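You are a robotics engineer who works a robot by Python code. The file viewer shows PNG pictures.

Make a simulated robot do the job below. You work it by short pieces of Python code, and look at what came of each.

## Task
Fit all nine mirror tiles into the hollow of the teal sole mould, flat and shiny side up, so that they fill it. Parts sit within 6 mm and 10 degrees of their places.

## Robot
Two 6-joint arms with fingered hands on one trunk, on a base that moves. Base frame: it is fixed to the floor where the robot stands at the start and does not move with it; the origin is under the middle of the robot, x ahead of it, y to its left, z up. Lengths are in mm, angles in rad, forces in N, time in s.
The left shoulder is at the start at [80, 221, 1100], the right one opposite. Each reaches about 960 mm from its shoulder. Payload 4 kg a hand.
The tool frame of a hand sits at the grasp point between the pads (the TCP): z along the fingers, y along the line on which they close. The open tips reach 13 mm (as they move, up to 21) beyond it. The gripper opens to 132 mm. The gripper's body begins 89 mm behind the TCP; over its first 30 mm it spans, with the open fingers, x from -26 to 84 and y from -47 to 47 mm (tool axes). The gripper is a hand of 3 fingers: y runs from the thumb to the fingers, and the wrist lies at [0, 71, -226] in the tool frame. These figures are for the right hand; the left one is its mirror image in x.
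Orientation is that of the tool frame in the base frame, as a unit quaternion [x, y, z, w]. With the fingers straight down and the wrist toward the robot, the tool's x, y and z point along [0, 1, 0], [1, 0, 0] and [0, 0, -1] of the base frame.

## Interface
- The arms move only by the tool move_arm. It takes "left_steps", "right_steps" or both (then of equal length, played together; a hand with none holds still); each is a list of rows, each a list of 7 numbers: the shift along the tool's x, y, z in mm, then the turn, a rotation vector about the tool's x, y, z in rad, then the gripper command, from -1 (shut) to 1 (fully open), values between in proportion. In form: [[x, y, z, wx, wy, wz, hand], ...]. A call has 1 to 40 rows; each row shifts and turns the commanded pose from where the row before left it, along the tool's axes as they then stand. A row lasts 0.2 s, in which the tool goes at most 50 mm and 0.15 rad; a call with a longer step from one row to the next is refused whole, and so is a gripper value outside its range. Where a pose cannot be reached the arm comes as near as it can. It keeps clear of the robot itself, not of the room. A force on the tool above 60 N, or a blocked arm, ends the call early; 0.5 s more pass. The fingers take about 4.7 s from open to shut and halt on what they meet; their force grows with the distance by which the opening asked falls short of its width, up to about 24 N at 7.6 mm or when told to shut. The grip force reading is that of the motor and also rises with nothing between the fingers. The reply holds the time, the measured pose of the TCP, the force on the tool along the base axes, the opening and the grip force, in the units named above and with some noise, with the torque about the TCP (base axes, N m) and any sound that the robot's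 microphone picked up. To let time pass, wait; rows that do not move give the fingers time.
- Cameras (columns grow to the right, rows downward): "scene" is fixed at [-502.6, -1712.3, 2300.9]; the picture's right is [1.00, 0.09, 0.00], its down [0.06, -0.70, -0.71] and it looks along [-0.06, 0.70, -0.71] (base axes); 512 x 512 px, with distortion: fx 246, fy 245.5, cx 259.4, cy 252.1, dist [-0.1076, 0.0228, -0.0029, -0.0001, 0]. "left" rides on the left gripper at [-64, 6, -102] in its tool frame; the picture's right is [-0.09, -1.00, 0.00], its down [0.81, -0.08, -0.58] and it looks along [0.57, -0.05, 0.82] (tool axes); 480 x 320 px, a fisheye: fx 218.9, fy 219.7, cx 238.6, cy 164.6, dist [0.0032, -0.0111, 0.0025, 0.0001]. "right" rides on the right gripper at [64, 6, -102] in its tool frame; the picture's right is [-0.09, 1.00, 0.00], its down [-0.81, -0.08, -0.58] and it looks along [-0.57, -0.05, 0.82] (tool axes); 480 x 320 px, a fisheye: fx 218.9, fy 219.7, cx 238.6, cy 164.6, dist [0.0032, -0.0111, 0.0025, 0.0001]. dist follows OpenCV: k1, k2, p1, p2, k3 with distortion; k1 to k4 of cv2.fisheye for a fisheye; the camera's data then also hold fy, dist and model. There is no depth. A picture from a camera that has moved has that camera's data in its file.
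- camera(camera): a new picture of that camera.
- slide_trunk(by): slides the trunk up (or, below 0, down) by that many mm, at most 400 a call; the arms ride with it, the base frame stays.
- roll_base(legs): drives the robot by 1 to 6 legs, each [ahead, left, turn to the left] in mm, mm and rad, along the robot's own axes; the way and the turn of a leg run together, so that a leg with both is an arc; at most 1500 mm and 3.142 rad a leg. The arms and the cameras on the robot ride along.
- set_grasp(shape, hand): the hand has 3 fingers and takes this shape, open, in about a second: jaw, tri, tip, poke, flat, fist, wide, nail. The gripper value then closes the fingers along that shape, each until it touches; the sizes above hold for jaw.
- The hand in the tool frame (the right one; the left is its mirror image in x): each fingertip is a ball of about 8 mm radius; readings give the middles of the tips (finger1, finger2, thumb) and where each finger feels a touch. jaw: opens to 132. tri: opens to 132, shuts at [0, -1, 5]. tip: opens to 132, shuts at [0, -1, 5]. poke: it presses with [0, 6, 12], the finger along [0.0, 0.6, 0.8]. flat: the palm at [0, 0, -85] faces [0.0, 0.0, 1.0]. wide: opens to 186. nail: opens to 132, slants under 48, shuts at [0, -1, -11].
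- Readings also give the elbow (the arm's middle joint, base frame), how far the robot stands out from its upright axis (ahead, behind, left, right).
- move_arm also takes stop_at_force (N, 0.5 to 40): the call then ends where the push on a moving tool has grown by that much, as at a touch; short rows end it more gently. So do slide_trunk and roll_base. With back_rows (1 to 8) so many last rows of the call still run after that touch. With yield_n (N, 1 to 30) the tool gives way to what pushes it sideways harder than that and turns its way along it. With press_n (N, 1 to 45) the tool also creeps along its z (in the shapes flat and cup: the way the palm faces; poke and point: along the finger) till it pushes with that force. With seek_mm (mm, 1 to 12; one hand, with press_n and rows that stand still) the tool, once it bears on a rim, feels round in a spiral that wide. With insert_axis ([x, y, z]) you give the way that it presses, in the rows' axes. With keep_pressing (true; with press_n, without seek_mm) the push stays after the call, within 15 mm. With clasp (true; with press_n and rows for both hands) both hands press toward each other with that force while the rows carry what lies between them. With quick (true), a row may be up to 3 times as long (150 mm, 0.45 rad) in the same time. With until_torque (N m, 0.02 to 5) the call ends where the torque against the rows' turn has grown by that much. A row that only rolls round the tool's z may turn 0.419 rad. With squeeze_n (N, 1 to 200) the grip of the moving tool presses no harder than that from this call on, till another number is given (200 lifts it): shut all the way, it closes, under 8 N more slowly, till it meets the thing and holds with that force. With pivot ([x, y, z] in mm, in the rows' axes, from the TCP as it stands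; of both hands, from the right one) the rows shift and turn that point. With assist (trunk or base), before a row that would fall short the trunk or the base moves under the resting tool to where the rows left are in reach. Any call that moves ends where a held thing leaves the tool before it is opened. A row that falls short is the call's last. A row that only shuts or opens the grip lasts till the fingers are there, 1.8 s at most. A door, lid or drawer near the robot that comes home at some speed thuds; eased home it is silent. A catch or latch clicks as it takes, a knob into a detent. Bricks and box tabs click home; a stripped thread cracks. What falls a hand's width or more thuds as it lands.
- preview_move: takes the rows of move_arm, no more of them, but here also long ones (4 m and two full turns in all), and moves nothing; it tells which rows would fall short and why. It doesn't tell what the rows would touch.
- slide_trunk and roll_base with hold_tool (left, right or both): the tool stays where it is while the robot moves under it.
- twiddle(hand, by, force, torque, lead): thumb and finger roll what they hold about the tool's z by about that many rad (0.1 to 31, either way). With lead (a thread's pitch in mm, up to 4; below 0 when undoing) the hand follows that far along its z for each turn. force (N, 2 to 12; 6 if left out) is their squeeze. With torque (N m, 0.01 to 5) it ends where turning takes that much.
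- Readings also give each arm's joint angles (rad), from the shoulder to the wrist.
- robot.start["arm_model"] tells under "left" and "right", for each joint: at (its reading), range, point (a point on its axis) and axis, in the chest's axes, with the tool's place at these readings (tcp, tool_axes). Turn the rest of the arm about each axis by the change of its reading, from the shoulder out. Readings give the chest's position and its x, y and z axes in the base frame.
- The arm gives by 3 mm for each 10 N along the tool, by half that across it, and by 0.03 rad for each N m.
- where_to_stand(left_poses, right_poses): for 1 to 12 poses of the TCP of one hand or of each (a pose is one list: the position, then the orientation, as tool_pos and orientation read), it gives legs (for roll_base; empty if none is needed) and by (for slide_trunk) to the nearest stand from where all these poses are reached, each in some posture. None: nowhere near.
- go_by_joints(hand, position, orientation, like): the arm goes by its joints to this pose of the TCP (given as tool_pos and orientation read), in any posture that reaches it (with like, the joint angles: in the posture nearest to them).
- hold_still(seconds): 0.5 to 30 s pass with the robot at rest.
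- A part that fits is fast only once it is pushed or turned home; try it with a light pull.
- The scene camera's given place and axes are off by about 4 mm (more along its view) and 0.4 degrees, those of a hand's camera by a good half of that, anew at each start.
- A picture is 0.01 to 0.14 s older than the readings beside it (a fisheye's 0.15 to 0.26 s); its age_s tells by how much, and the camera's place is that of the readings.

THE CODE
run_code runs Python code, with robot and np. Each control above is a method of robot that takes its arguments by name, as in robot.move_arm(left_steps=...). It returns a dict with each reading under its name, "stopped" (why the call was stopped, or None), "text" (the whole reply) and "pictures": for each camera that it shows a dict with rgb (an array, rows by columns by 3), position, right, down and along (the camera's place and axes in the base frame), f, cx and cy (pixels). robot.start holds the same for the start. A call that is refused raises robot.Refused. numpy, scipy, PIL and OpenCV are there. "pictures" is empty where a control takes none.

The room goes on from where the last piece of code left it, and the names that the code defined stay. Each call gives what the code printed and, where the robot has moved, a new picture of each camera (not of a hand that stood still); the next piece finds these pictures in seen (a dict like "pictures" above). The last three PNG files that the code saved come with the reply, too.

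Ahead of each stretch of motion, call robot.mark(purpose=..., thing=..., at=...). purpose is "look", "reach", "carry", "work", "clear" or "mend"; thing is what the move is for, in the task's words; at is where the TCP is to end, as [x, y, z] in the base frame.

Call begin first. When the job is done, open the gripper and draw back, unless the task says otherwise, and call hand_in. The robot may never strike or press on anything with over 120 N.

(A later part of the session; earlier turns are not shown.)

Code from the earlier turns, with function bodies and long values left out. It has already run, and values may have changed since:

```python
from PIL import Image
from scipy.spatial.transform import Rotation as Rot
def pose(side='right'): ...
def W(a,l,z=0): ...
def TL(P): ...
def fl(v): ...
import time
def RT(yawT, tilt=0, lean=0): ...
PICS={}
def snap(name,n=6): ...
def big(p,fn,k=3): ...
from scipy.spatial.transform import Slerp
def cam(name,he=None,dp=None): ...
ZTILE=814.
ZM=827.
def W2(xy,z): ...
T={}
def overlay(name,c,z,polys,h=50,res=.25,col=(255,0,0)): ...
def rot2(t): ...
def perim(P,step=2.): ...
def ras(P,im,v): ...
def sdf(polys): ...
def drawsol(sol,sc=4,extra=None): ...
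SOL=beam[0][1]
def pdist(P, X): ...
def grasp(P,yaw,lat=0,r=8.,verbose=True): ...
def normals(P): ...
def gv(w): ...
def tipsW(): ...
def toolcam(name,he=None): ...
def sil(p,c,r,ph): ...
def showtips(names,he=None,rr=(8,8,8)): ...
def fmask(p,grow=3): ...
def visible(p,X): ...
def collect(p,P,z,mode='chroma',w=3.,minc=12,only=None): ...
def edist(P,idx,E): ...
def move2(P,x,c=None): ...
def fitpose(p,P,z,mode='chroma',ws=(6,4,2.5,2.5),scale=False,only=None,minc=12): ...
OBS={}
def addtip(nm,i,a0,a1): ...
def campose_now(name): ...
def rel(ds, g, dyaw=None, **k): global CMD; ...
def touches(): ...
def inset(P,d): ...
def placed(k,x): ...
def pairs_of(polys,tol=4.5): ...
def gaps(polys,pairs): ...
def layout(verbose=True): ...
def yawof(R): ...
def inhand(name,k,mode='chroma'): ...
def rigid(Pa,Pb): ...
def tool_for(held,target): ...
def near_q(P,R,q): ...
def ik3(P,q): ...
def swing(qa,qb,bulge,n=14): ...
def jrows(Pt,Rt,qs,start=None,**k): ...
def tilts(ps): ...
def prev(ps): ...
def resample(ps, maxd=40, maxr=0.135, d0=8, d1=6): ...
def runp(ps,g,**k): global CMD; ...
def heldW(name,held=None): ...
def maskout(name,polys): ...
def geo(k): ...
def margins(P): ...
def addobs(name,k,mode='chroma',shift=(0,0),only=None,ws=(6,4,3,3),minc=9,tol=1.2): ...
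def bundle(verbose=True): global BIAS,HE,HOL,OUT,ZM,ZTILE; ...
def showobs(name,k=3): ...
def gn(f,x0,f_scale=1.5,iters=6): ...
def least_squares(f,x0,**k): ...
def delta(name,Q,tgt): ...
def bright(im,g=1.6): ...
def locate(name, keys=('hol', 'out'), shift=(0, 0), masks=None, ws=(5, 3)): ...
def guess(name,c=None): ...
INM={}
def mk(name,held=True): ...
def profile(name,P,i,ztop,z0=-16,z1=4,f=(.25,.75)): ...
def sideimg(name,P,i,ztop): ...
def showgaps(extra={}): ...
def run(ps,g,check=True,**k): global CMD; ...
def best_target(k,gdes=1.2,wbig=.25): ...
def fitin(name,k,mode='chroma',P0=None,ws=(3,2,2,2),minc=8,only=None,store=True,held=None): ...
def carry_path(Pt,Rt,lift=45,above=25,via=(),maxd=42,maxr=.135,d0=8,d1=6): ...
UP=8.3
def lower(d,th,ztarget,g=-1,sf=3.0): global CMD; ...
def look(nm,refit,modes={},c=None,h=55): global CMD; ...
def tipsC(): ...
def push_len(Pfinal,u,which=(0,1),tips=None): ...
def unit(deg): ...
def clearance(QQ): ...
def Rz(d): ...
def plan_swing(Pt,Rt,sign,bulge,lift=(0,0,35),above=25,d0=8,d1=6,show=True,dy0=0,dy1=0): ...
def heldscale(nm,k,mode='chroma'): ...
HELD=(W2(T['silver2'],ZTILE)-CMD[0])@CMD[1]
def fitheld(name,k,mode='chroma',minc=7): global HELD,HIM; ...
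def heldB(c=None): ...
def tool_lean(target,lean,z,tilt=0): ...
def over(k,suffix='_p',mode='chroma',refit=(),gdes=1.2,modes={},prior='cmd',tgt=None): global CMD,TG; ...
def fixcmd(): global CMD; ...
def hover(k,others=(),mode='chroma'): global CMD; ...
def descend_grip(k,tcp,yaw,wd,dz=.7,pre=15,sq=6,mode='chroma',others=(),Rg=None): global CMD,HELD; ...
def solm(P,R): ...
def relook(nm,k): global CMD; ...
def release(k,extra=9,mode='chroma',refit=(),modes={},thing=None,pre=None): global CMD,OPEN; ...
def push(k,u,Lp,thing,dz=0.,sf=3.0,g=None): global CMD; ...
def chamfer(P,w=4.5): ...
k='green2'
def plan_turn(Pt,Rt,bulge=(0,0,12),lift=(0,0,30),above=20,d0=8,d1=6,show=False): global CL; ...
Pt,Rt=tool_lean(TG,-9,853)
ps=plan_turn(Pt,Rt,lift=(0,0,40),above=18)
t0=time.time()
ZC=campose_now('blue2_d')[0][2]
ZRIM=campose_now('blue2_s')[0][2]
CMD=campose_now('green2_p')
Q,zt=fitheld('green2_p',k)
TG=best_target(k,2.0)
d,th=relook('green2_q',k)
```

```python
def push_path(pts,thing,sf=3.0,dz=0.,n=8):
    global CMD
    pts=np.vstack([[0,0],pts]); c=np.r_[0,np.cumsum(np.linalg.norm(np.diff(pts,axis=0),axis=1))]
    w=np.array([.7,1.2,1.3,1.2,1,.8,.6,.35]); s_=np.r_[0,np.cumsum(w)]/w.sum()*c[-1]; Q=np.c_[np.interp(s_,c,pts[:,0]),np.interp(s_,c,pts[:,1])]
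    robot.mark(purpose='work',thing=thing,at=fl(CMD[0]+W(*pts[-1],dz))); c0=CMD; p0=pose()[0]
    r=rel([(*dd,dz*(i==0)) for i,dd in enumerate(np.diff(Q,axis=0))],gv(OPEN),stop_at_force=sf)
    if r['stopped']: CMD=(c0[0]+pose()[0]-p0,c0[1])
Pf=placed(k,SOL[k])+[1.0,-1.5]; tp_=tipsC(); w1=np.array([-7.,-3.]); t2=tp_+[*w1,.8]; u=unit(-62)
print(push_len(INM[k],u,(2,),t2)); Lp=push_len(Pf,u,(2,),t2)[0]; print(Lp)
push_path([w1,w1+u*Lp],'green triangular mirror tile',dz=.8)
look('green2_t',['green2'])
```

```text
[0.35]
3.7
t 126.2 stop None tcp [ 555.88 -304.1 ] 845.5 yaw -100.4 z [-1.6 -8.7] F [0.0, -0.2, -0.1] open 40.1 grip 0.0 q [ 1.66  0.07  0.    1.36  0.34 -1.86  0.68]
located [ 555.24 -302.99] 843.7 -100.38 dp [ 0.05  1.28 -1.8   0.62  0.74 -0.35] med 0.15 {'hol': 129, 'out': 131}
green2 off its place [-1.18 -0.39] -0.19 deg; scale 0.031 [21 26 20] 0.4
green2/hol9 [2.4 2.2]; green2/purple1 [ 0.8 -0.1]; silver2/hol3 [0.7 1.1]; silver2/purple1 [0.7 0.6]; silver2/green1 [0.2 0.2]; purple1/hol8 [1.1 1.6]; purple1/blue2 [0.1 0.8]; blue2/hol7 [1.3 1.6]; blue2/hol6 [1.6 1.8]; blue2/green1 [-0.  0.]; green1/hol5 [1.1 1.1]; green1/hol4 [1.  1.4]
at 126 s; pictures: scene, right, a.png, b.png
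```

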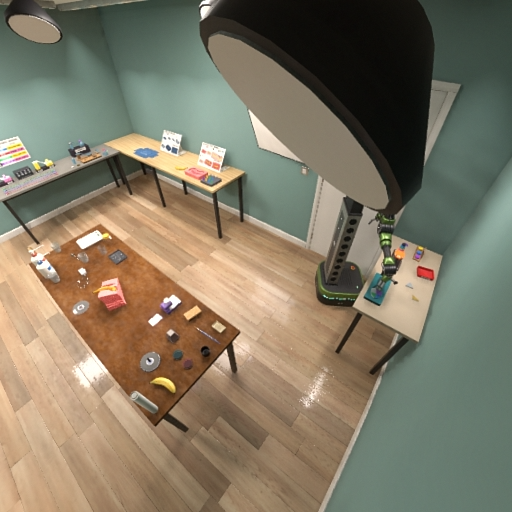

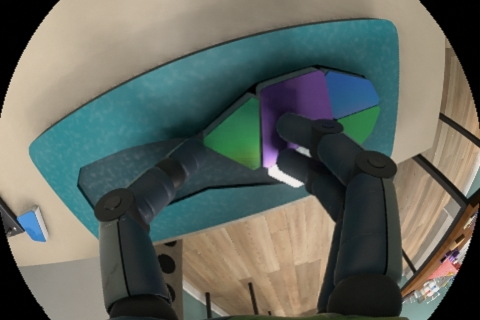

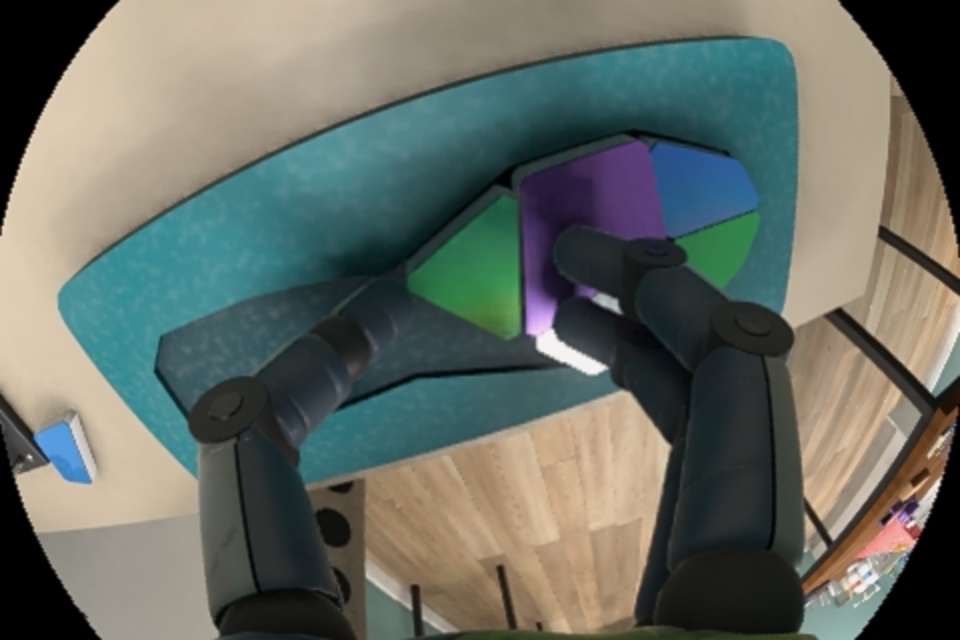

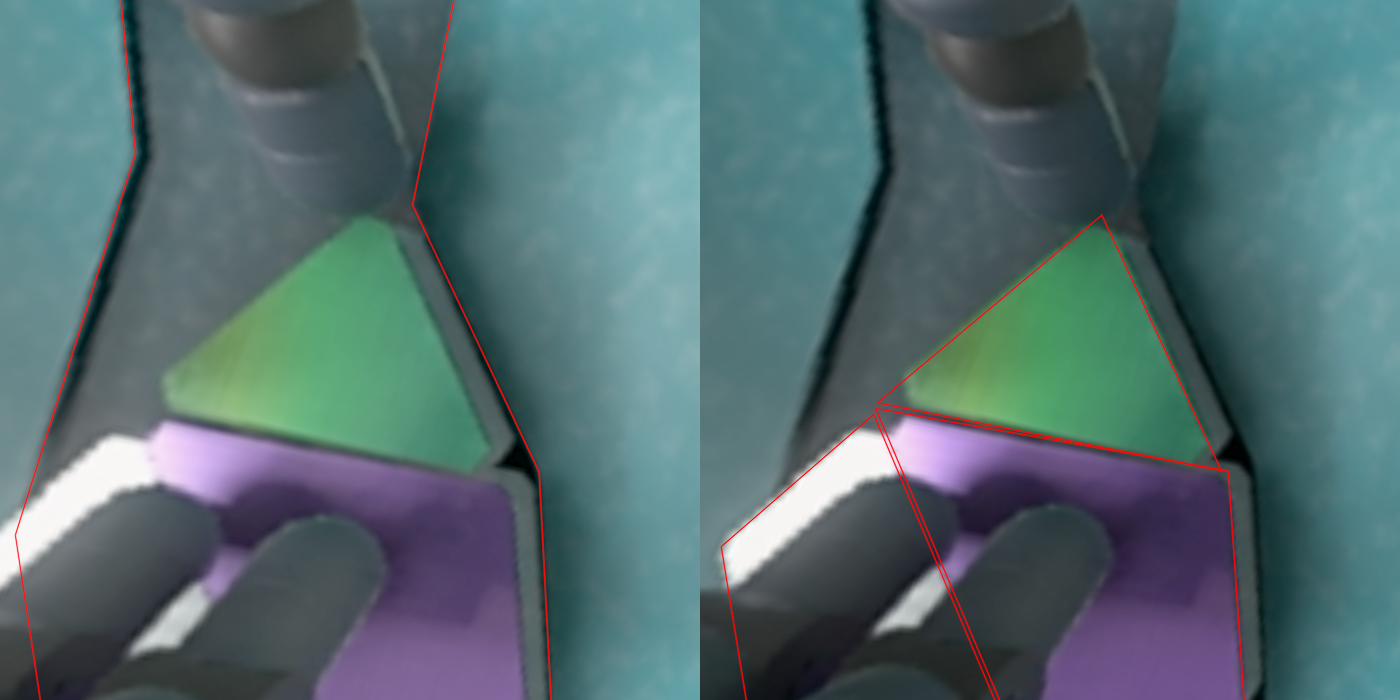

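```python
Q=fitin('green2_t',k,only=[0,2]); showgaps()
Pf=placed(k,SOL[k])+[1.0,-1.2]; tp_=tipsC(); w1=unit(207)*14; t2=tp_+[*w1,-.5]; u=unit(-35)
print(push_len(INM[k],u,(2,),t2)); Lp=push_len(Pf,u,(2,),t2)[0]; print(Lp)
push_path([w1,w1+u*(Lp+.6)],'green triangular mirror tile',dz=-.5)
look('green2_u',[]); Q=fitin('green2_u',k,only=[0,2]); fitin('green2_u','purple1',only=[0,1]); showgaps()
Image.fromarray(bright(overlay('green2_u',(555,-315),ZM+UP,list(INM.values()),h=55,res=.15),1.3)).save('b.png')
```

```text
green2 off its place [-0.96  0.28] -0.89 deg; scale 0.029 [21  0 20] 0.02
green2/hol9 [2.2 1.6]; green2/purple1 [1.8 0.4]; silver2/hol3 [0.7 1.1]; silver2/purple1 [0.7 0.6]; silver2/green1 [0.2 0.2]; purple1/hol8 [1.1 1.6]; purple1/blue2 [0.1 0.8]; blue2/hol7 [1.3 1.6]; blue2/hol6 [1.6 1.8]; blue2/green1 [-0.  0.]; green1/hol5 [1.1 1.1]; green1/hol4 [1.  1.4]
[1.85]
4.2
t 128.4 stop None tcp [ 547.8  -314.36] 843.5 yaw -100.2 z [-1.6 -8.7] F [-1.4, 0.8, 0.4] open 41.3 grip 0.0 q [ 1.69  0.09  0.    1.33  0.33 -1.86  0.65]
located [ 547.84 -313.31] 843.02 -100.34 dp [ 0.59  0.86 -0.48  0.11  1.8  -2.22] med 0.16 {'hol': 126, 'out': 133}
green2/hol9 [2.2 1.6]; green2/purple1 [1.8 0.4]; silver2/hol3 [0.7 1.1]; silver2/purple1 [0.7 0.6]; silver2/green1 [0.2 0.2]; purple1/hol8 [1.1 1.6]; purple1/blue2 [0.1 0.8]; blue2/hol7 [1.3 1.6]; blue2/hol6 [1.6 1.8]; blue2/green1 [-0.  0.]; green1/hol5 [1.1 1.1]; green1/hol4 [1.  1.4]
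green2 off its place [0.19 0.85] 1.31 deg; scale 0.086 [ 0  0 20] 0.01
purple1 off its place [-0.6  -1.23] 0.92 deg; scale 0.022 [17 20] 0.01
green2/hol9 [0.1 0.9]; green2/purple1 [3.  3.3]; silver2/hol3 [0.7 1.1]; silver2/purple1 [0. 0.]; silver2/green1 [0.2 0.2]; purple1/hol8 [1.3 1.8]; purple1/blue2 [-1.1 -0.5]; blue2/hol7 [1.3 1.6]; blue2/hol6 [1.6 1.8]; blue2/green1 [-0.  0.]; green1/hol5 [1.1 1.1]; green1/hol4 [1.  1.4]
at 128 s; pictures: scene, right, a.png, b.png
```

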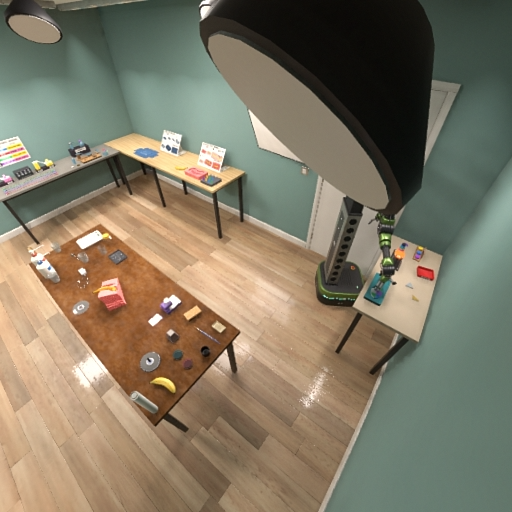

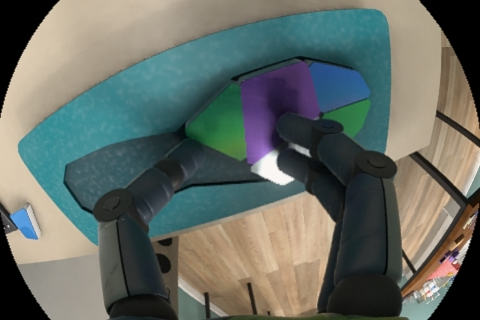

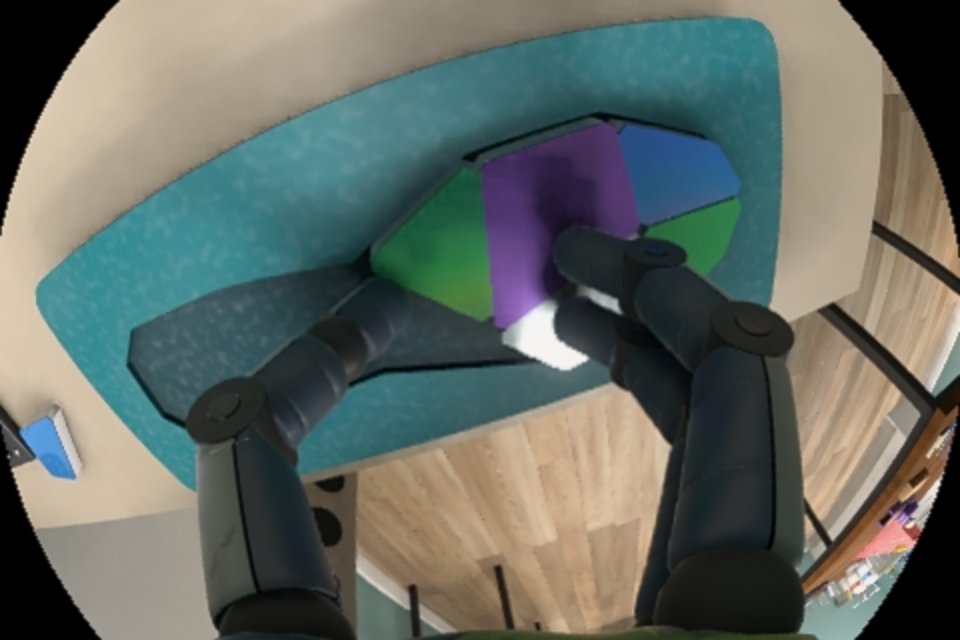

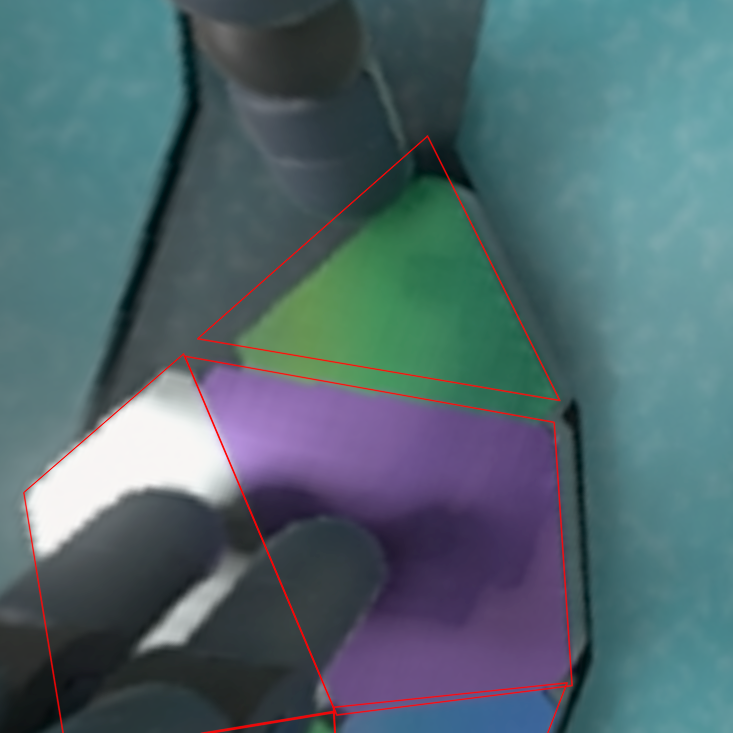

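```python
fitin('green2_u','green2',P0=placed('green2',SOL['green2'])+[1.8,-2.4]); fitin('green2_u','purple1'); fitin('green2_u','blue2'); fitin('green2_u','green1'); showgaps()
k='yellow'; print(normals(T[k])); yaw=normals(T[k])[1]
for lat in (0,2,4,5,6,7,8): tcp,wd,balls,_=grasp(T[k],yaw,lat)
tcp,wd,balls,_=grasp(T[k],yaw,5)
fixcmd(); ps=plan_turn(W(*tcp,845),RT(yaw),lift=(-2,2,30))
print(solm(W(*tcp,815),RT(yaw)))
```

```text
green2 off its place [ 2.09 -3.1 ] 1.04 deg; scale 0.007 [16 26 20] 0.1
purple1 off its place [-0.54 -1.53] 0.87 deg; scale -0.009 [17 20 29 14] 0.19
blue2 off its place [ 0.04 -0.29] 0.53 deg; scale 0.001 [18 15 21  9] 0.09
green1 off its place [ 0.77 -0.53] 0.68 deg; scale 0.008 [ 9 20  0  1] 0.0
green2/hol9 [0.1 0.8]; green2/purple1 [-0.2 -0. ]; silver2/hol3 [0.7 1.1]; silver2/purple1 [-0.1  0. ]; silver2/green1 [0.5 0.4]; purple1/hol8 [1.3 1.7]; purple1/blue2 [-0.5 -0.1]; blue2/hol7 [0.7 1.1]; blue2/hol6 [0.6 0.8]; blue2/green1 [0.  0.1]; green1/hol5 [1.  1.1]; green1/hol4 [1.  1.5]
[ -83.87   63.88 -166.82]
tcp [ 808.79 -211.88] yaw 63.9 width 27.4 finger diff 0.0 angles [  0.   0. -32.] to corner [17.6 22.9  2.4]
tcp [ 806.71 -211.58] yaw 63.9 width 28.7 finger diff 0.0 angles [  0.   0. -32.] to corner [15.6 24.9  0. ]
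tcp [ 804.71 -211.11] yaw 63.9 width 29.6 finger diff 0.0 angles [  0.   0. -16.] to corner [13.6 26.9  0. ]
tcp [ 803.77 -210.76] yaw 63.9 width 29.8 finger diff 0.0 angles [ 0.  0. -9.] to corner [12.6 27.9  0. ]
tcp [ 802.85 -210.36] yaw 63.9 width 29.9 finger diff 0.0 angles [ 0.  0. -2.] to corner [11.6 28.9  0. ]
tcp [ 801.95 -209.92] yaw 63.9 width 29.9 finger diff 0.0 angles [0. 0. 5.] to corner [10.6 29.9  0. ]
tcp [ 801.09 -209.41] yaw 63.9 width 29.8 finger diff 0.0 angles [0. 0. 9.] to corner [ 9.6 30.9  0.5]
tcp [ 803.77 -210.76] yaw 63.9 width 29.8 finger diff 0.0 angles [ 0.  0. -9.] to corner [12.6 27.9  0. ]
turn 164 tilt 15 27 every row is in reach {'shoe': 181, 'sign': 395, 'rack': 376, 'tray': 183, 'mould': -8, 'wallA': 45, 'wallL': 529, 'table': 23} [ 0.9   0.04  0.    0.88 -0.7  -1.97 -1.34] [ 1.69  0.4   0.    1.5   0.33 -1.43  0.68]
[ 0.9   0.47  0.    0.67 -0.72 -1.32 -1.2 ]
at 128 s; pictures: scene
```

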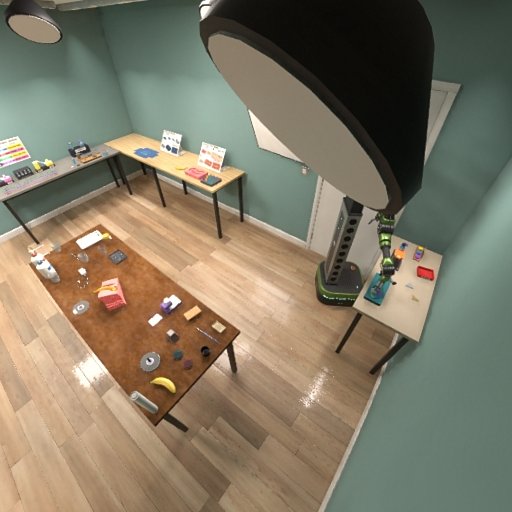

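```python
tcp,wd,balls,_=grasp(T[k],yaw,6)
ps=plan_turn(W(*tcp,845),RT(yaw),lift=(-2,2,30))
robot.mark(purpose='reach',thing='gold mirror tile',at=fl(W(*tcp,816)))
runp(ps,gv(wd+15)); hover(k)
```

```text
tcp [ 802.85 -210.36] yaw 63.9 width 29.9 finger diff 0.0 angles [ 0.  0. -2.] to corner [11.6 28.9  0. ]
turn 164 tilt 15 27 every row is in reach {'shoe': 180, 'sign': 395, 'rack': 375, 'tray': 182, 'mould': -8, 'wallA': 46, 'wallL': 529, 'table': 23} [ 0.9   0.04  0.    0.89 -0.7  -1.97 -1.34] [ 1.69  0.4   0.    1.5   0.33 -1.43  0.68]
t 134.1 stop None tcp [ 800.73 -210.23] 845.1 yaw 63.9 z [-0.3 -0. ] F [0.0, 0.7, -0.6] open 44.0 grip 0.1 q [ 0.9   0.39  0.    0.91 -0.7  -1.44 -1.3 ]
  dev (array([-2.12,  0.13,  0.1 ]), array([-0.31,  5.99,  1.1 ]))
located [ 802.47 -210.78] 848.66 63.81 dp [ 1.18 -1.39  3.56 -0.17 -0.17 -2.34] med 0.12 {'yellow': 86}
at 134 s; pictures: scene, right, a.png, b.png
```

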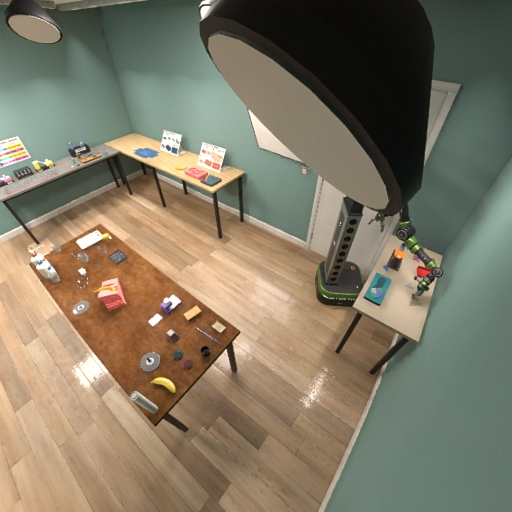

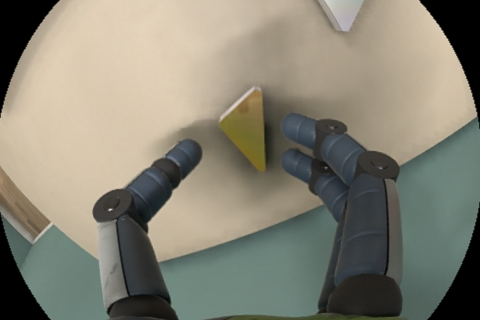

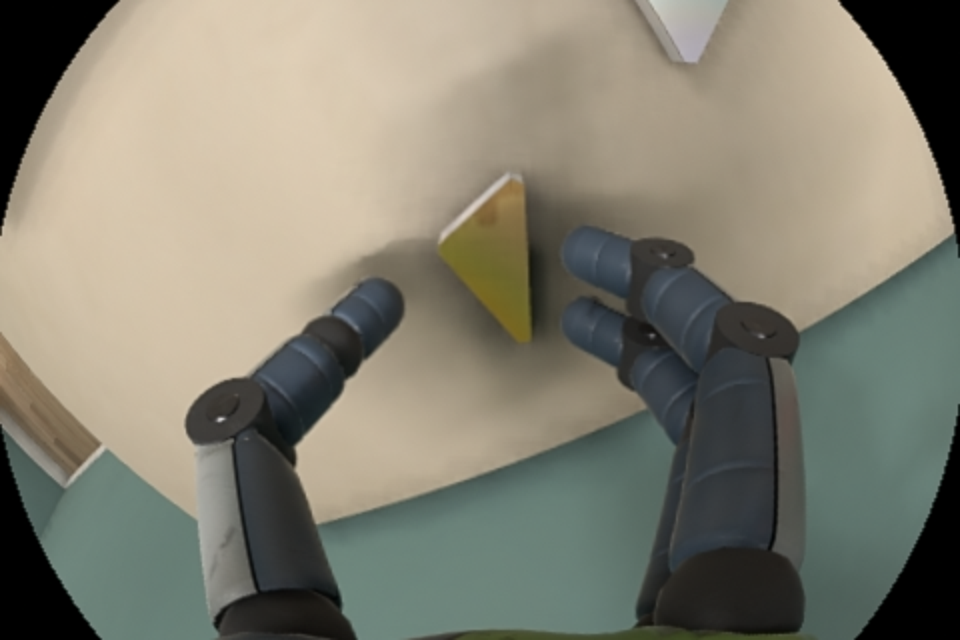

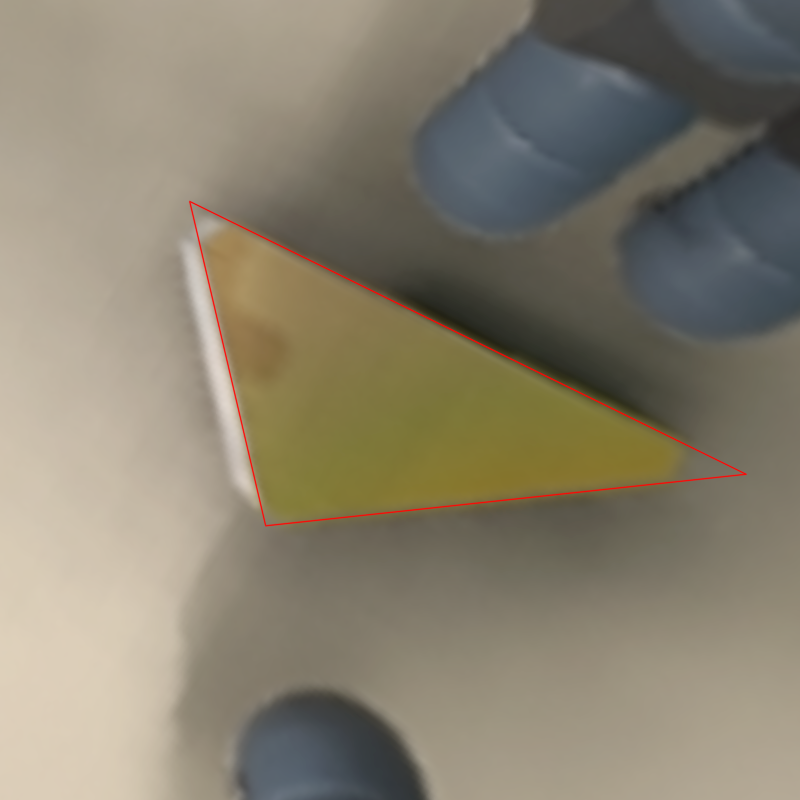

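```python
def descend_touch_grip(k,tcp,yaw,wd,pre=15,sq=6,mode='chroma',zest=None,Rg=None):
    global CMD,HELD
    Rg=RT(yaw) if Rg is None else Rg
    if zest is not None:
        nm=k+'_h'; PICS[nm]['dp'][2]=zest-PICS[nm]['tool'][0][2]; Q,x,O,e=fitpose(cam(nm),T[k],ZTILE,mode,ws=(4,3,2.5)); P,R=campose_now(nm); CMD=(P-W(*x[:2]),R)
    ps=[CMD]; sl=Slerp([0,1],Rot.from_matrix([CMD[1],Rg]))
    for u,v in [(.15,.35),(.42,.8),(.68,1),(.87,1),(.96,1),(1,1)]:
        P=CMD[0]+(W(*tcp,ZC+3)-CMD[0])*np.array([v,v,u]); ps.append((P,sl(v).as_matrix()))
    run(ps,gv(wd+pre)); CMD=ps[-1]; c0=CMD
    r=rel([(0,0,-1)]*9,gv(wd+pre),stop_at_force=2.5); assert r['stopped']
    CMD=(np.r_[c0[0][:2],ZC],c0[1])
    nm=k+'_d'; snap(nm,4); guess(nm); c=cam(nm); c['mask']=fmask(c,0); Q,x,O,e=fitpose(c,T[k],ZTILE,mode,ws=(4,3,2.5),scale=True); print('seen',x*[1,1,1,100],e)
    CMD=(CMD[0]-W(*x[:2]),CMD[1]); guess(nm); d=np.r_[tcp-TL(CMD[0]),.6]; print('last shift',d); assert np.abs(d).max()<5
    rel([d*[.4,.4,1],d*[.6,.6,0],(0,0,0),(0,0,0)],[gv(wd+pre-4),gv(wd+pre-8),-1,-1],squeeze_n=sq); touches()
    nm=k+'_g'; p=snap(nm,4); guess(nm); big(p,'a.png',2)
    HELD=(W2(T[k],ZTILE)-CMD[0])@CMD[1]; HELD[:,2]=2.9; fitheld(nm,k,mode)
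    Image.fromarray(HIM).save('b.png')
descend_touch_grip(k,tcp,yaw,wd,zest=846.3)
```

```text
t 135.5 stop None tcp [ 801.76 -209.23] 816.9 yaw 63.8 z [ 0.2 -0.1] F [-0.1, 0.9, 0.1] open 44.0 grip 0.0 q [ 0.9   0.43  0.    0.75 -0.71 -1.34 -1.22]
t 136.9 stop stopped in row 5 (right hand): the force on the tool changed by as much as was asked; the commanded pose now lies on the row's line, as far along as the tool got tcp [ 801.62 -209.2 ] 814.4 yaw 63.8 z [ 0.2 -0.1] F [-1.0, 0.2, 0.4] open 44.2 grip 0.1 q [ 0.9   0.43  0.    0.73 -0.72 -1.33 -1.21]
seen [ 1.1  -0.86  0.36  0.53] 0.08931415788504449
last shift [ 1.1  -0.86  0.6 ]
t 138.9 stop None tcp [ 803.48 -209.34] 814.5 yaw 63.8 z [ 0.5 -0.1] F [-0.7, 0.6, 3.0] open 28.2 grip 5.7 q [ 0.9   0.44  0.    0.72 -0.72 -1.33 -1.21]
{'right_touch': [[12.4, 16.9, 5.8], [-11.0, 16.5, 7.5], [-0.5, -15.2, 4.0]]} [[11.5, 20.6, 4.7], [-12.7, 20.7, 5.8], [-0.6, -22.0, 4.1]] [0.05, -0.05, -0.02]
held shift [ 0.01 -1.04  0.26] [29 24 19] 0.11 scale 0.015
at 139 s; pictures: scene, right, a.png, b.png
```

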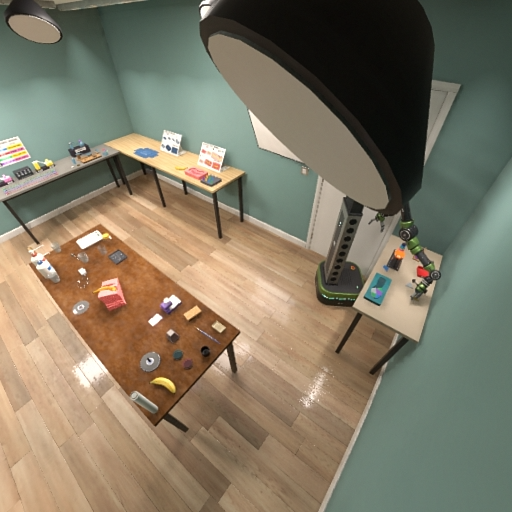

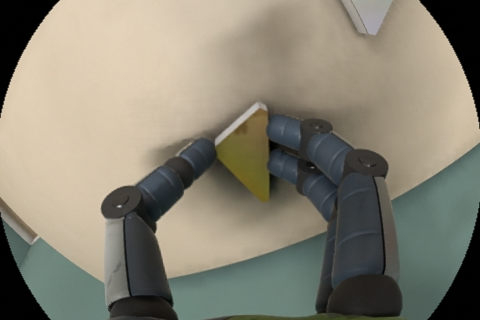

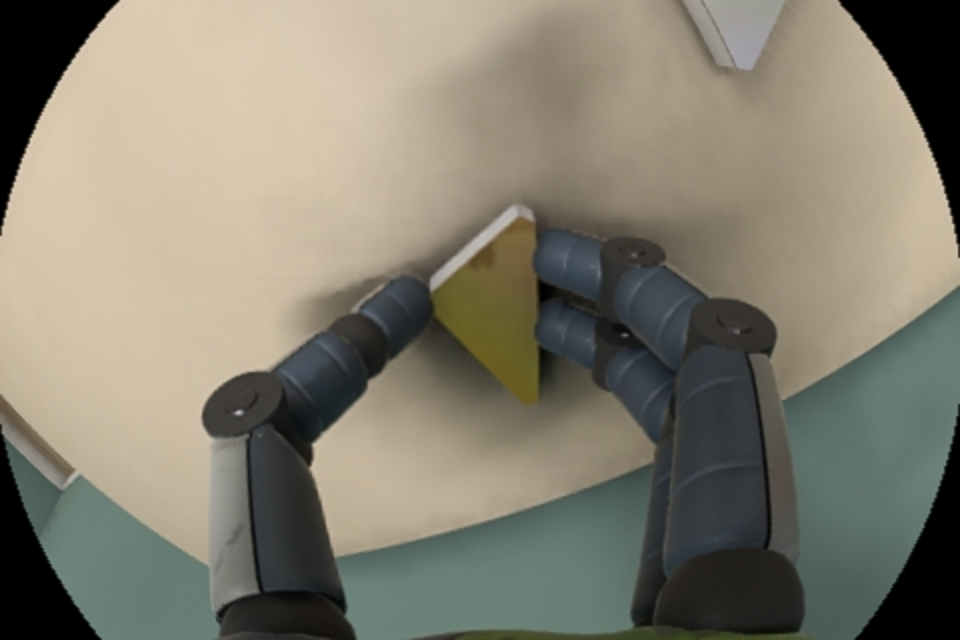

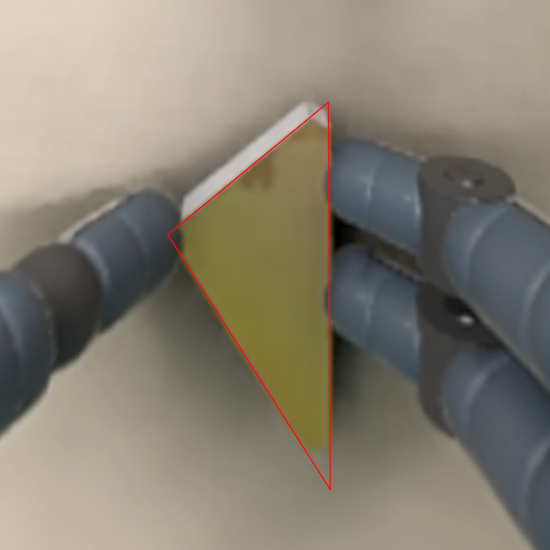

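```python
HELD[:,2]=2.3; fitheld(k+'_g',k)
TG=best_target(k,2.1,wbig=.05); Pt,Rt=tool_lean(TG,-10,852)
fixcmd(); ps=plan_turn(Pt,Rt,lift=(0,0,40),above=20)
assert CL['wallA']>20
robot.mark(purpose='carry',thing='gold mirror tile',at=fl(Pt-[0,0,9]))
runp(ps,-1); touches()
d,th=over(k,refit=[],prior='read',tgt=TG)
```

```text
held shift [ 0.08  0.39 -0.12] [29 24 19] 0.1 scale 0.009
target offset [1.88 2.7  0.14] gaps [('hol', array([2.1, 2.1])), ('green2', array([5.7, 5.2])), ('silver2', array([2.3, 2. ]))]
turn -114 tilt 13 21 every row is in reach {'shoe': 169, 'sign': 383, 'rack': 362, 'tray': 174, 'mould': 1, 'wallA': 47, 'wallL': 498, 'table': 1} [ 0.9  -0.06  0.    0.72 -0.72 -1.97 -1.32] [ 1.61  0.44  0.    1.59 -0.1  -1.33 -0.19]
t 143.5 stop None tcp [ 532.78 -283.65] 849.8 yaw -49.6 z [ 6.1 -7.7] F [0.1, 1.0, 0.0] open 27.9 grip 5.9 q [ 1.61 -0.    0.    1.47 -0.1  -1.98 -0.19]
  dev (array([ 0.36, -0.19, -2.2 ]), array([-2.32,  6.44,  4.  ]))
{'right_touch': [[11.7, 14.6, 5.5], [-12.3, 15.1, 5.9], [-0.7, -15.3, 3.5]]} [[12.4, 22.1, 4.7], [-11.3, 21.5, 4.3], [-0.6, -22.0, 4.1]] [0.03, 0.0, 0.03]
located [ 532.91 -283.47] 850.94 -49.6 dp [ 0.21  0.08  1.14 -1.06  0.88 -0.51] med 0.3 {'hol': 132, 'out': 98}
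held shift [ 0.24 -0.06 -0.34] [29 29 19] 0.1 scale 0.001
shift [-0.58  0.29] turn 0.18
bottom over rim [11.4 17.3 16.8]
yellow/hol2 [3.  2.5]; yellow/green2 [5.3 4.7]; yellow/silver2 [2.  1.7]; green2/hol9 [0.1 0.8]; green2/purple1 [-0.2 -0. ]; silver2/hol3 [0.7 1.1]; silver2/purple1 [-0.1  0. ]; silver2/green1 [0.5 0.4]; purple1/hol8 [1.3 1.7]; purple1/blue2 [-0.5 -0.1]; blue2/hol7 [0.7 1.1]; blue2/hol6 [0.6 0.8]; blue2/green1 [0.  0.1]; green1/hol5 [1.  1.1]; green1/hol4 [1.  1.5]
at 144 s; pictures: scene, right, a.png, b.png
```

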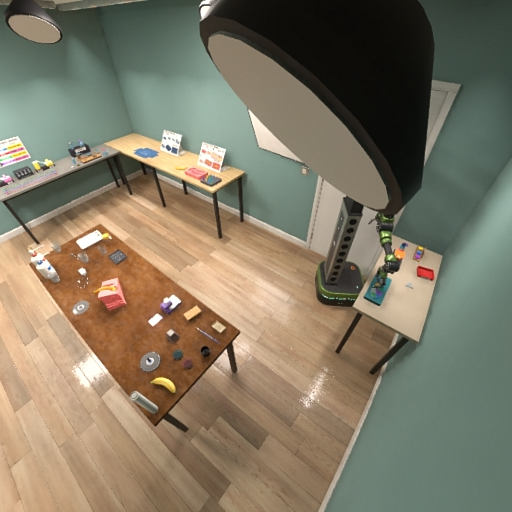

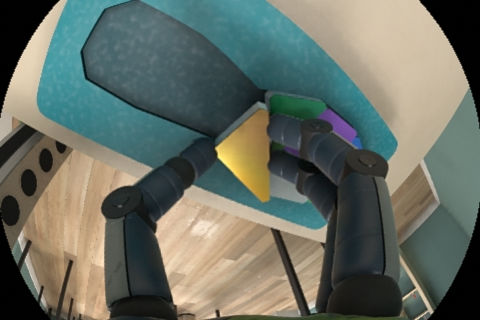

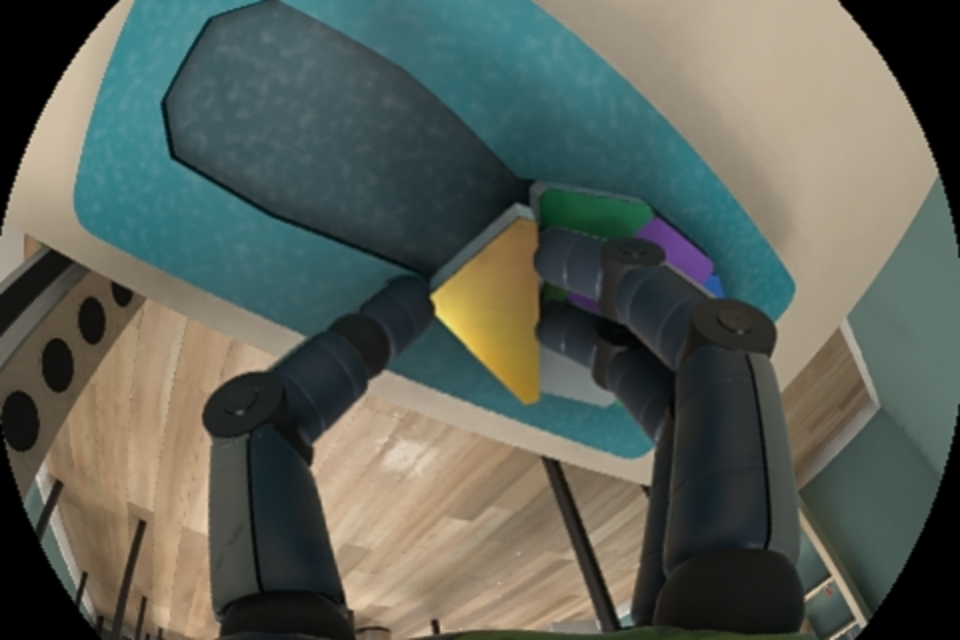

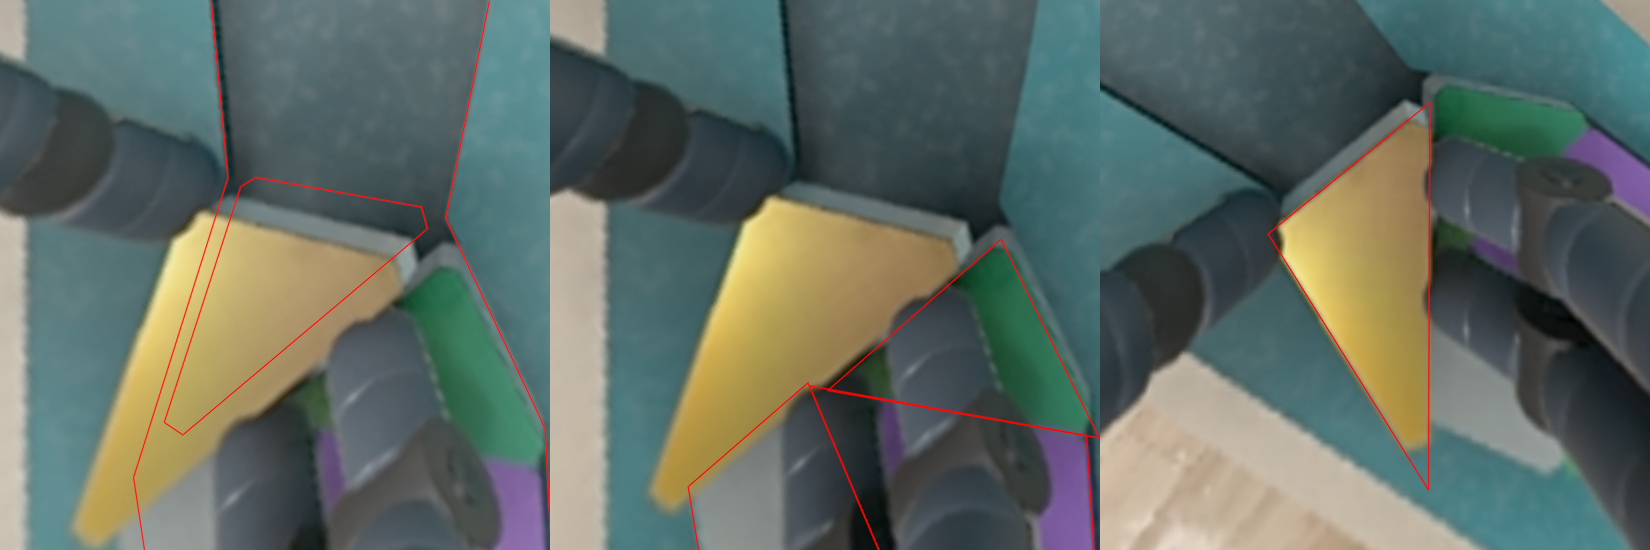

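```python
lower(d,th,843.0); d,th=relook('yellow_q',k)
```

```text
t 145.2 stop None tcp [ 532.61 -282.81] 843.8 yaw -49.7 z [ 6.4 -7.4] F [-0.6, 0.6, -0.8] open 27.9 grip 6.4 q [ 1.61  0.    0.    1.44 -0.1  -1.96 -0.2 ]
located [ 532.14 -282.5 ] 844.79 -49.7 dp [-0.23  0.51  0.99 -0.37  0.83  0.47] med 0.31 {'hol': 123, 'out': 97}
shift [ 0.12 -0.77] turn 0.21
bottom over rim [ 5.3 10.7 10.9]
[('hol', array([2. , 1.5])), ('green2', array([6.6, 5.9])), ('silver2', array([3.3, 2.9]))]
at 145 s; pictures: scene, right, a.png, b.png
```

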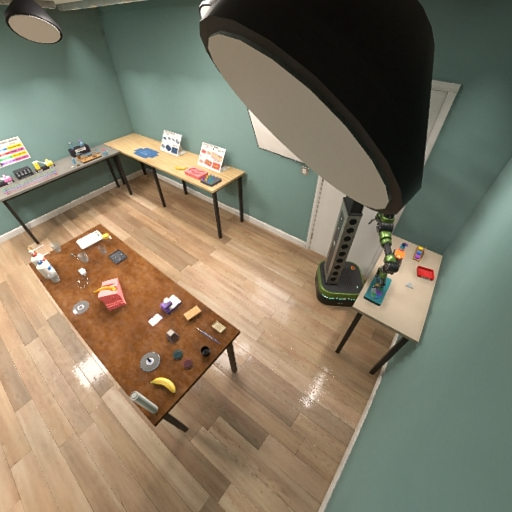

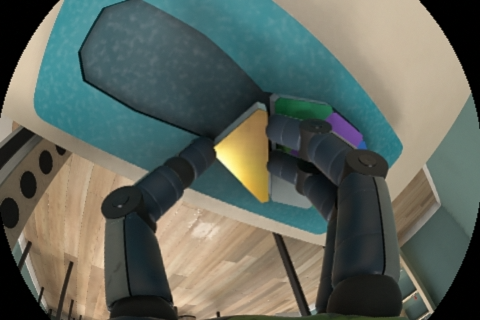

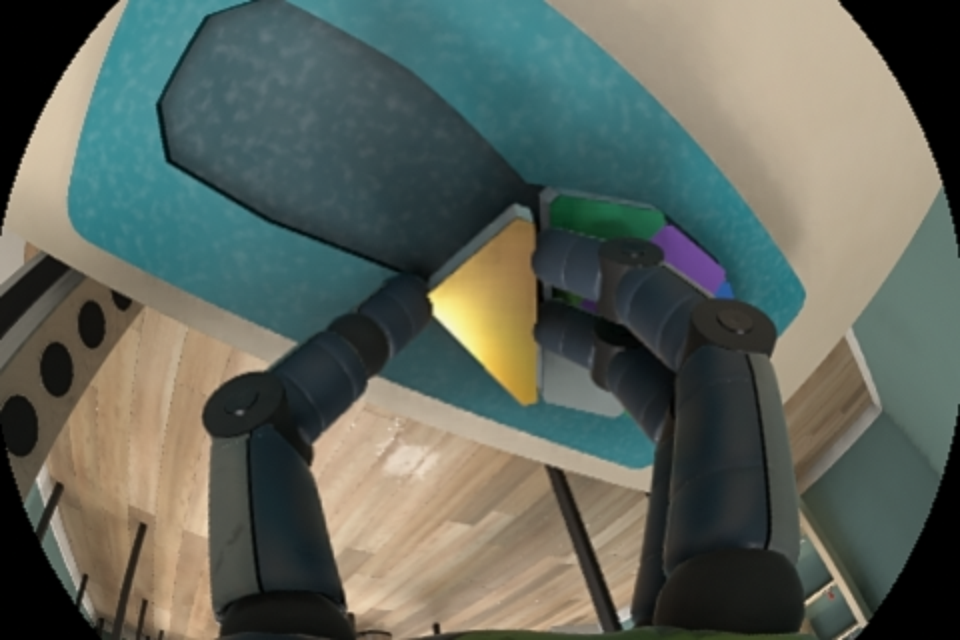

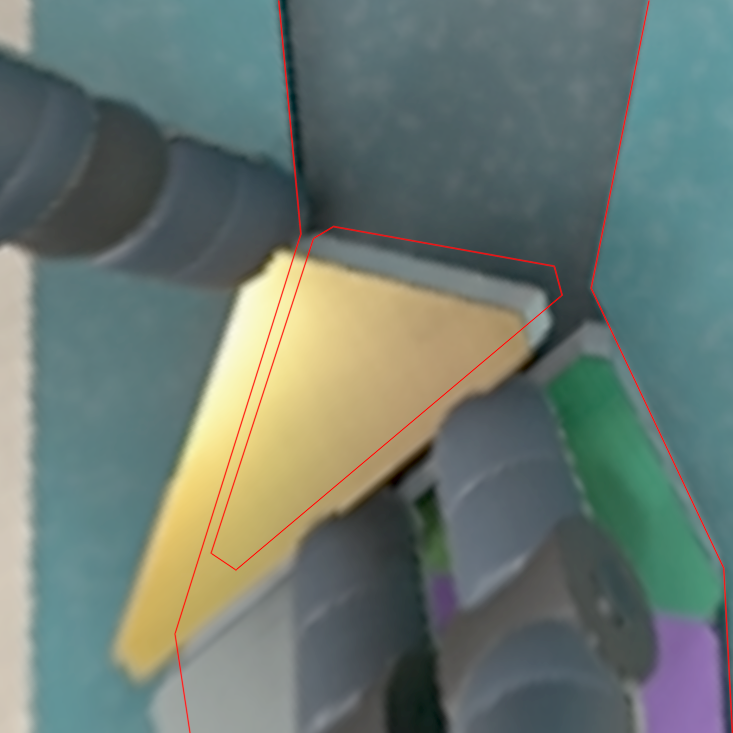

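```python
release(k,extra=10,refit=[],thing='gold mirror tile',pre=(.6,-.2,-1.8)); print(tipsC())
```

```text
t 146.9 stop None tcp [ 532.87 -284.54] 842.4 yaw -49.7 z [ 6.4 -7.4] F [1.7, -2.3, 7.1] open 36.5 grip 0.1 q [ 1.61  0.01  0.    1.43 -0.1  -1.96 -0.2 ]
located [ 533.83 -284.06] 841.83 -49.68 dp [ 1.07 -0.12 -0.57 -0.77  0.85  0.83] med 0.31 {'hol': 125, 'out': 96}
yellow off its place [2.18 2.98] -3.24 deg; scale 0.006 [29 38 19] 0.1
yellow/hol2 [3.1 0.1]; yellow/green2 [6.2 3.5]; yellow/silver2 [4.5 2.9]; green2/hol9 [0.1 0.8]; green2/purple1 [-0.2 -0. ]; silver2/hol3 [0.7 1.1]; silver2/purple1 [-0.1  0. ]; silver2/green1 [0.5 0.4]; purple1/hol8 [1.3 1.7]; purple1/blue2 [-0.5 -0.1]; blue2/hol7 [0.7 1.1]; blue2/hol6 [0.6 0.8]; blue2/green1 [0.  0.1]; green1/hol5 [1.  1.1]; green1/hol4 [1.  1.5]
[[ 559.22 -295.89  841.98]
 [ 541.59 -311.75  840.96]
 [ 517.77 -264.2   832.84]]
at 147 s; pictures: scene, right, a.png, b.png
```

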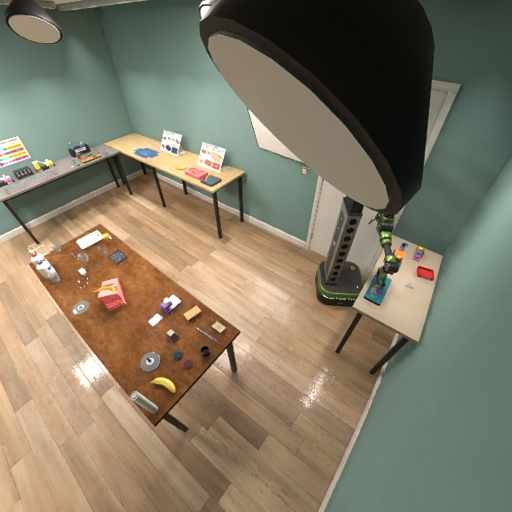

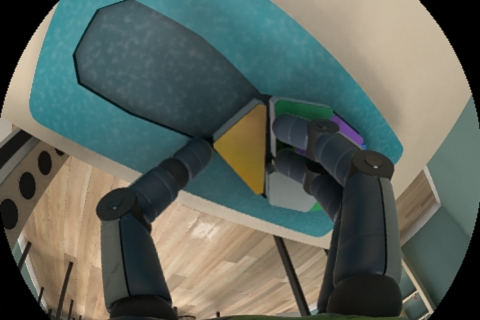

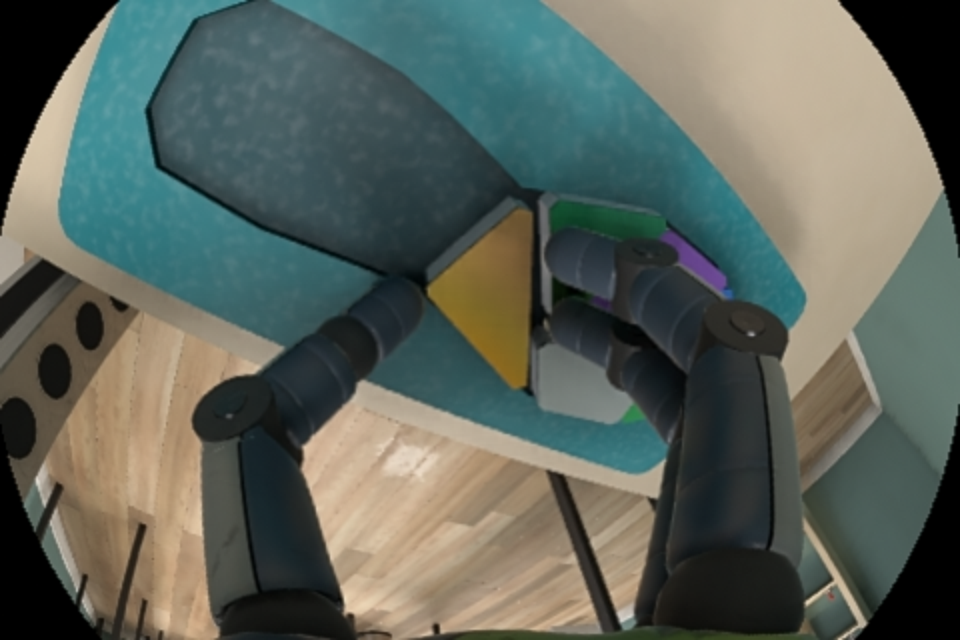

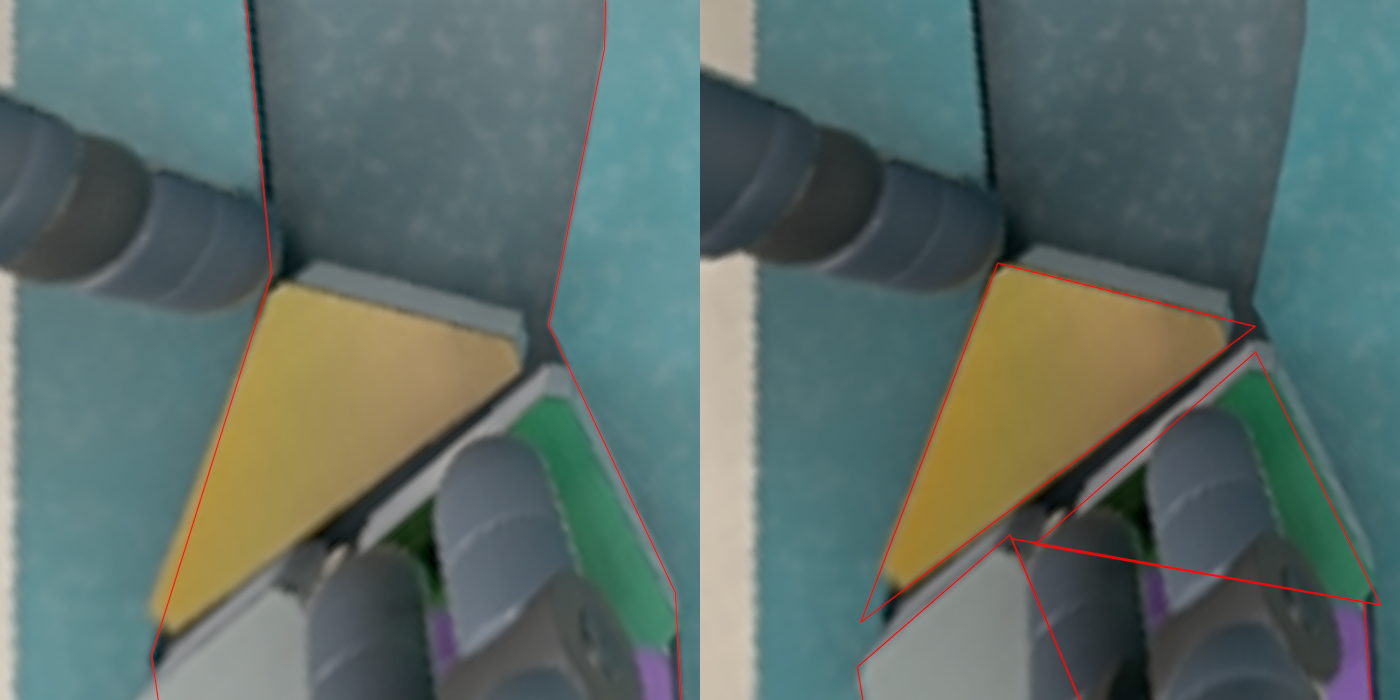

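```python
Pf=placed(k,SOL[k])+[-.4,-1.8]; tp_=tipsC(); w0=np.array([-.8,1.0]); w1=np.array([15.5,1.5]); t2=tp_+[*w1,1.]; u=unit(-100)
print(push_len(INM[k],u,(2,),t2)); Lp=push_len(Pf,u,(2,),t2)[0]; print(Lp)
robot.mark(purpose='work',thing='gold mirror tile',at=fl(CMD[0]+W(*(w1+u*Lp),1)))
c0=CMD
rel([(0,.5,2.4),(4,1,0),(7,0,0),(4.5,0,0)]+[(*(u*(Lp+.5)*f_),0) for f_ in (.25,.28,.22,.15,.1)],gv(OPEN)); CMD=(CMD[0]-[0,0,1.5],CMD[1])
look('yellow_t',[k]); print(tipsC())
```

```text
[0.7]
6.15
t 149.0 stop None tcp [ 545.72 -287.33] 841.9 yaw -49.7 z [ 6.4 -7.4] F [-0.1, 0.0, 0.1] open 38.8 grip 0.1 q [ 1.59  0.03  0.    1.41 -0.08 -1.96 -0.17]
located [ 549.18 -288.13] 843.2 -49.45 dp [ 2.51 -2.51  1.3  -0.84 -1.1   5.2 ] med 0.29 {'hol': 129, 'out': 94}
yellow off its place [ 1.83 -0.71] -1.13 deg; scale 0.008 [29 38 17] 0.1
yellow/hol2 [3.4 2.2]; yellow/green2 [3.3 2. ]; yellow/silver2 [ 0.6 -0.2]; green2/hol9 [0.1 0.8]; green2/purple1 [-0.2 -0. ]; silver2/hol3 [0.7 1.1]; silver2/purple1 [-0.1  0. ]; silver2/green1 [0.5 0.4]; purple1/hol8 [1.3 1.7]; purple1/blue2 [-0.5 -0.1]; blue2/hol7 [0.7 1.1]; blue2/hol6 [0.6 0.8]; blue2/green1 [0.  0.1]; green1/hol5 [1.  1.1]; green1/hol4 [1.  1.5]
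[[ 576.59 -301.38  843.3 ]
 [ 557.06 -315.78  842.32]
 [ 531.06 -267.7   834.4 ]]
at 149 s; pictures: scene, right, a.png, b.png
```

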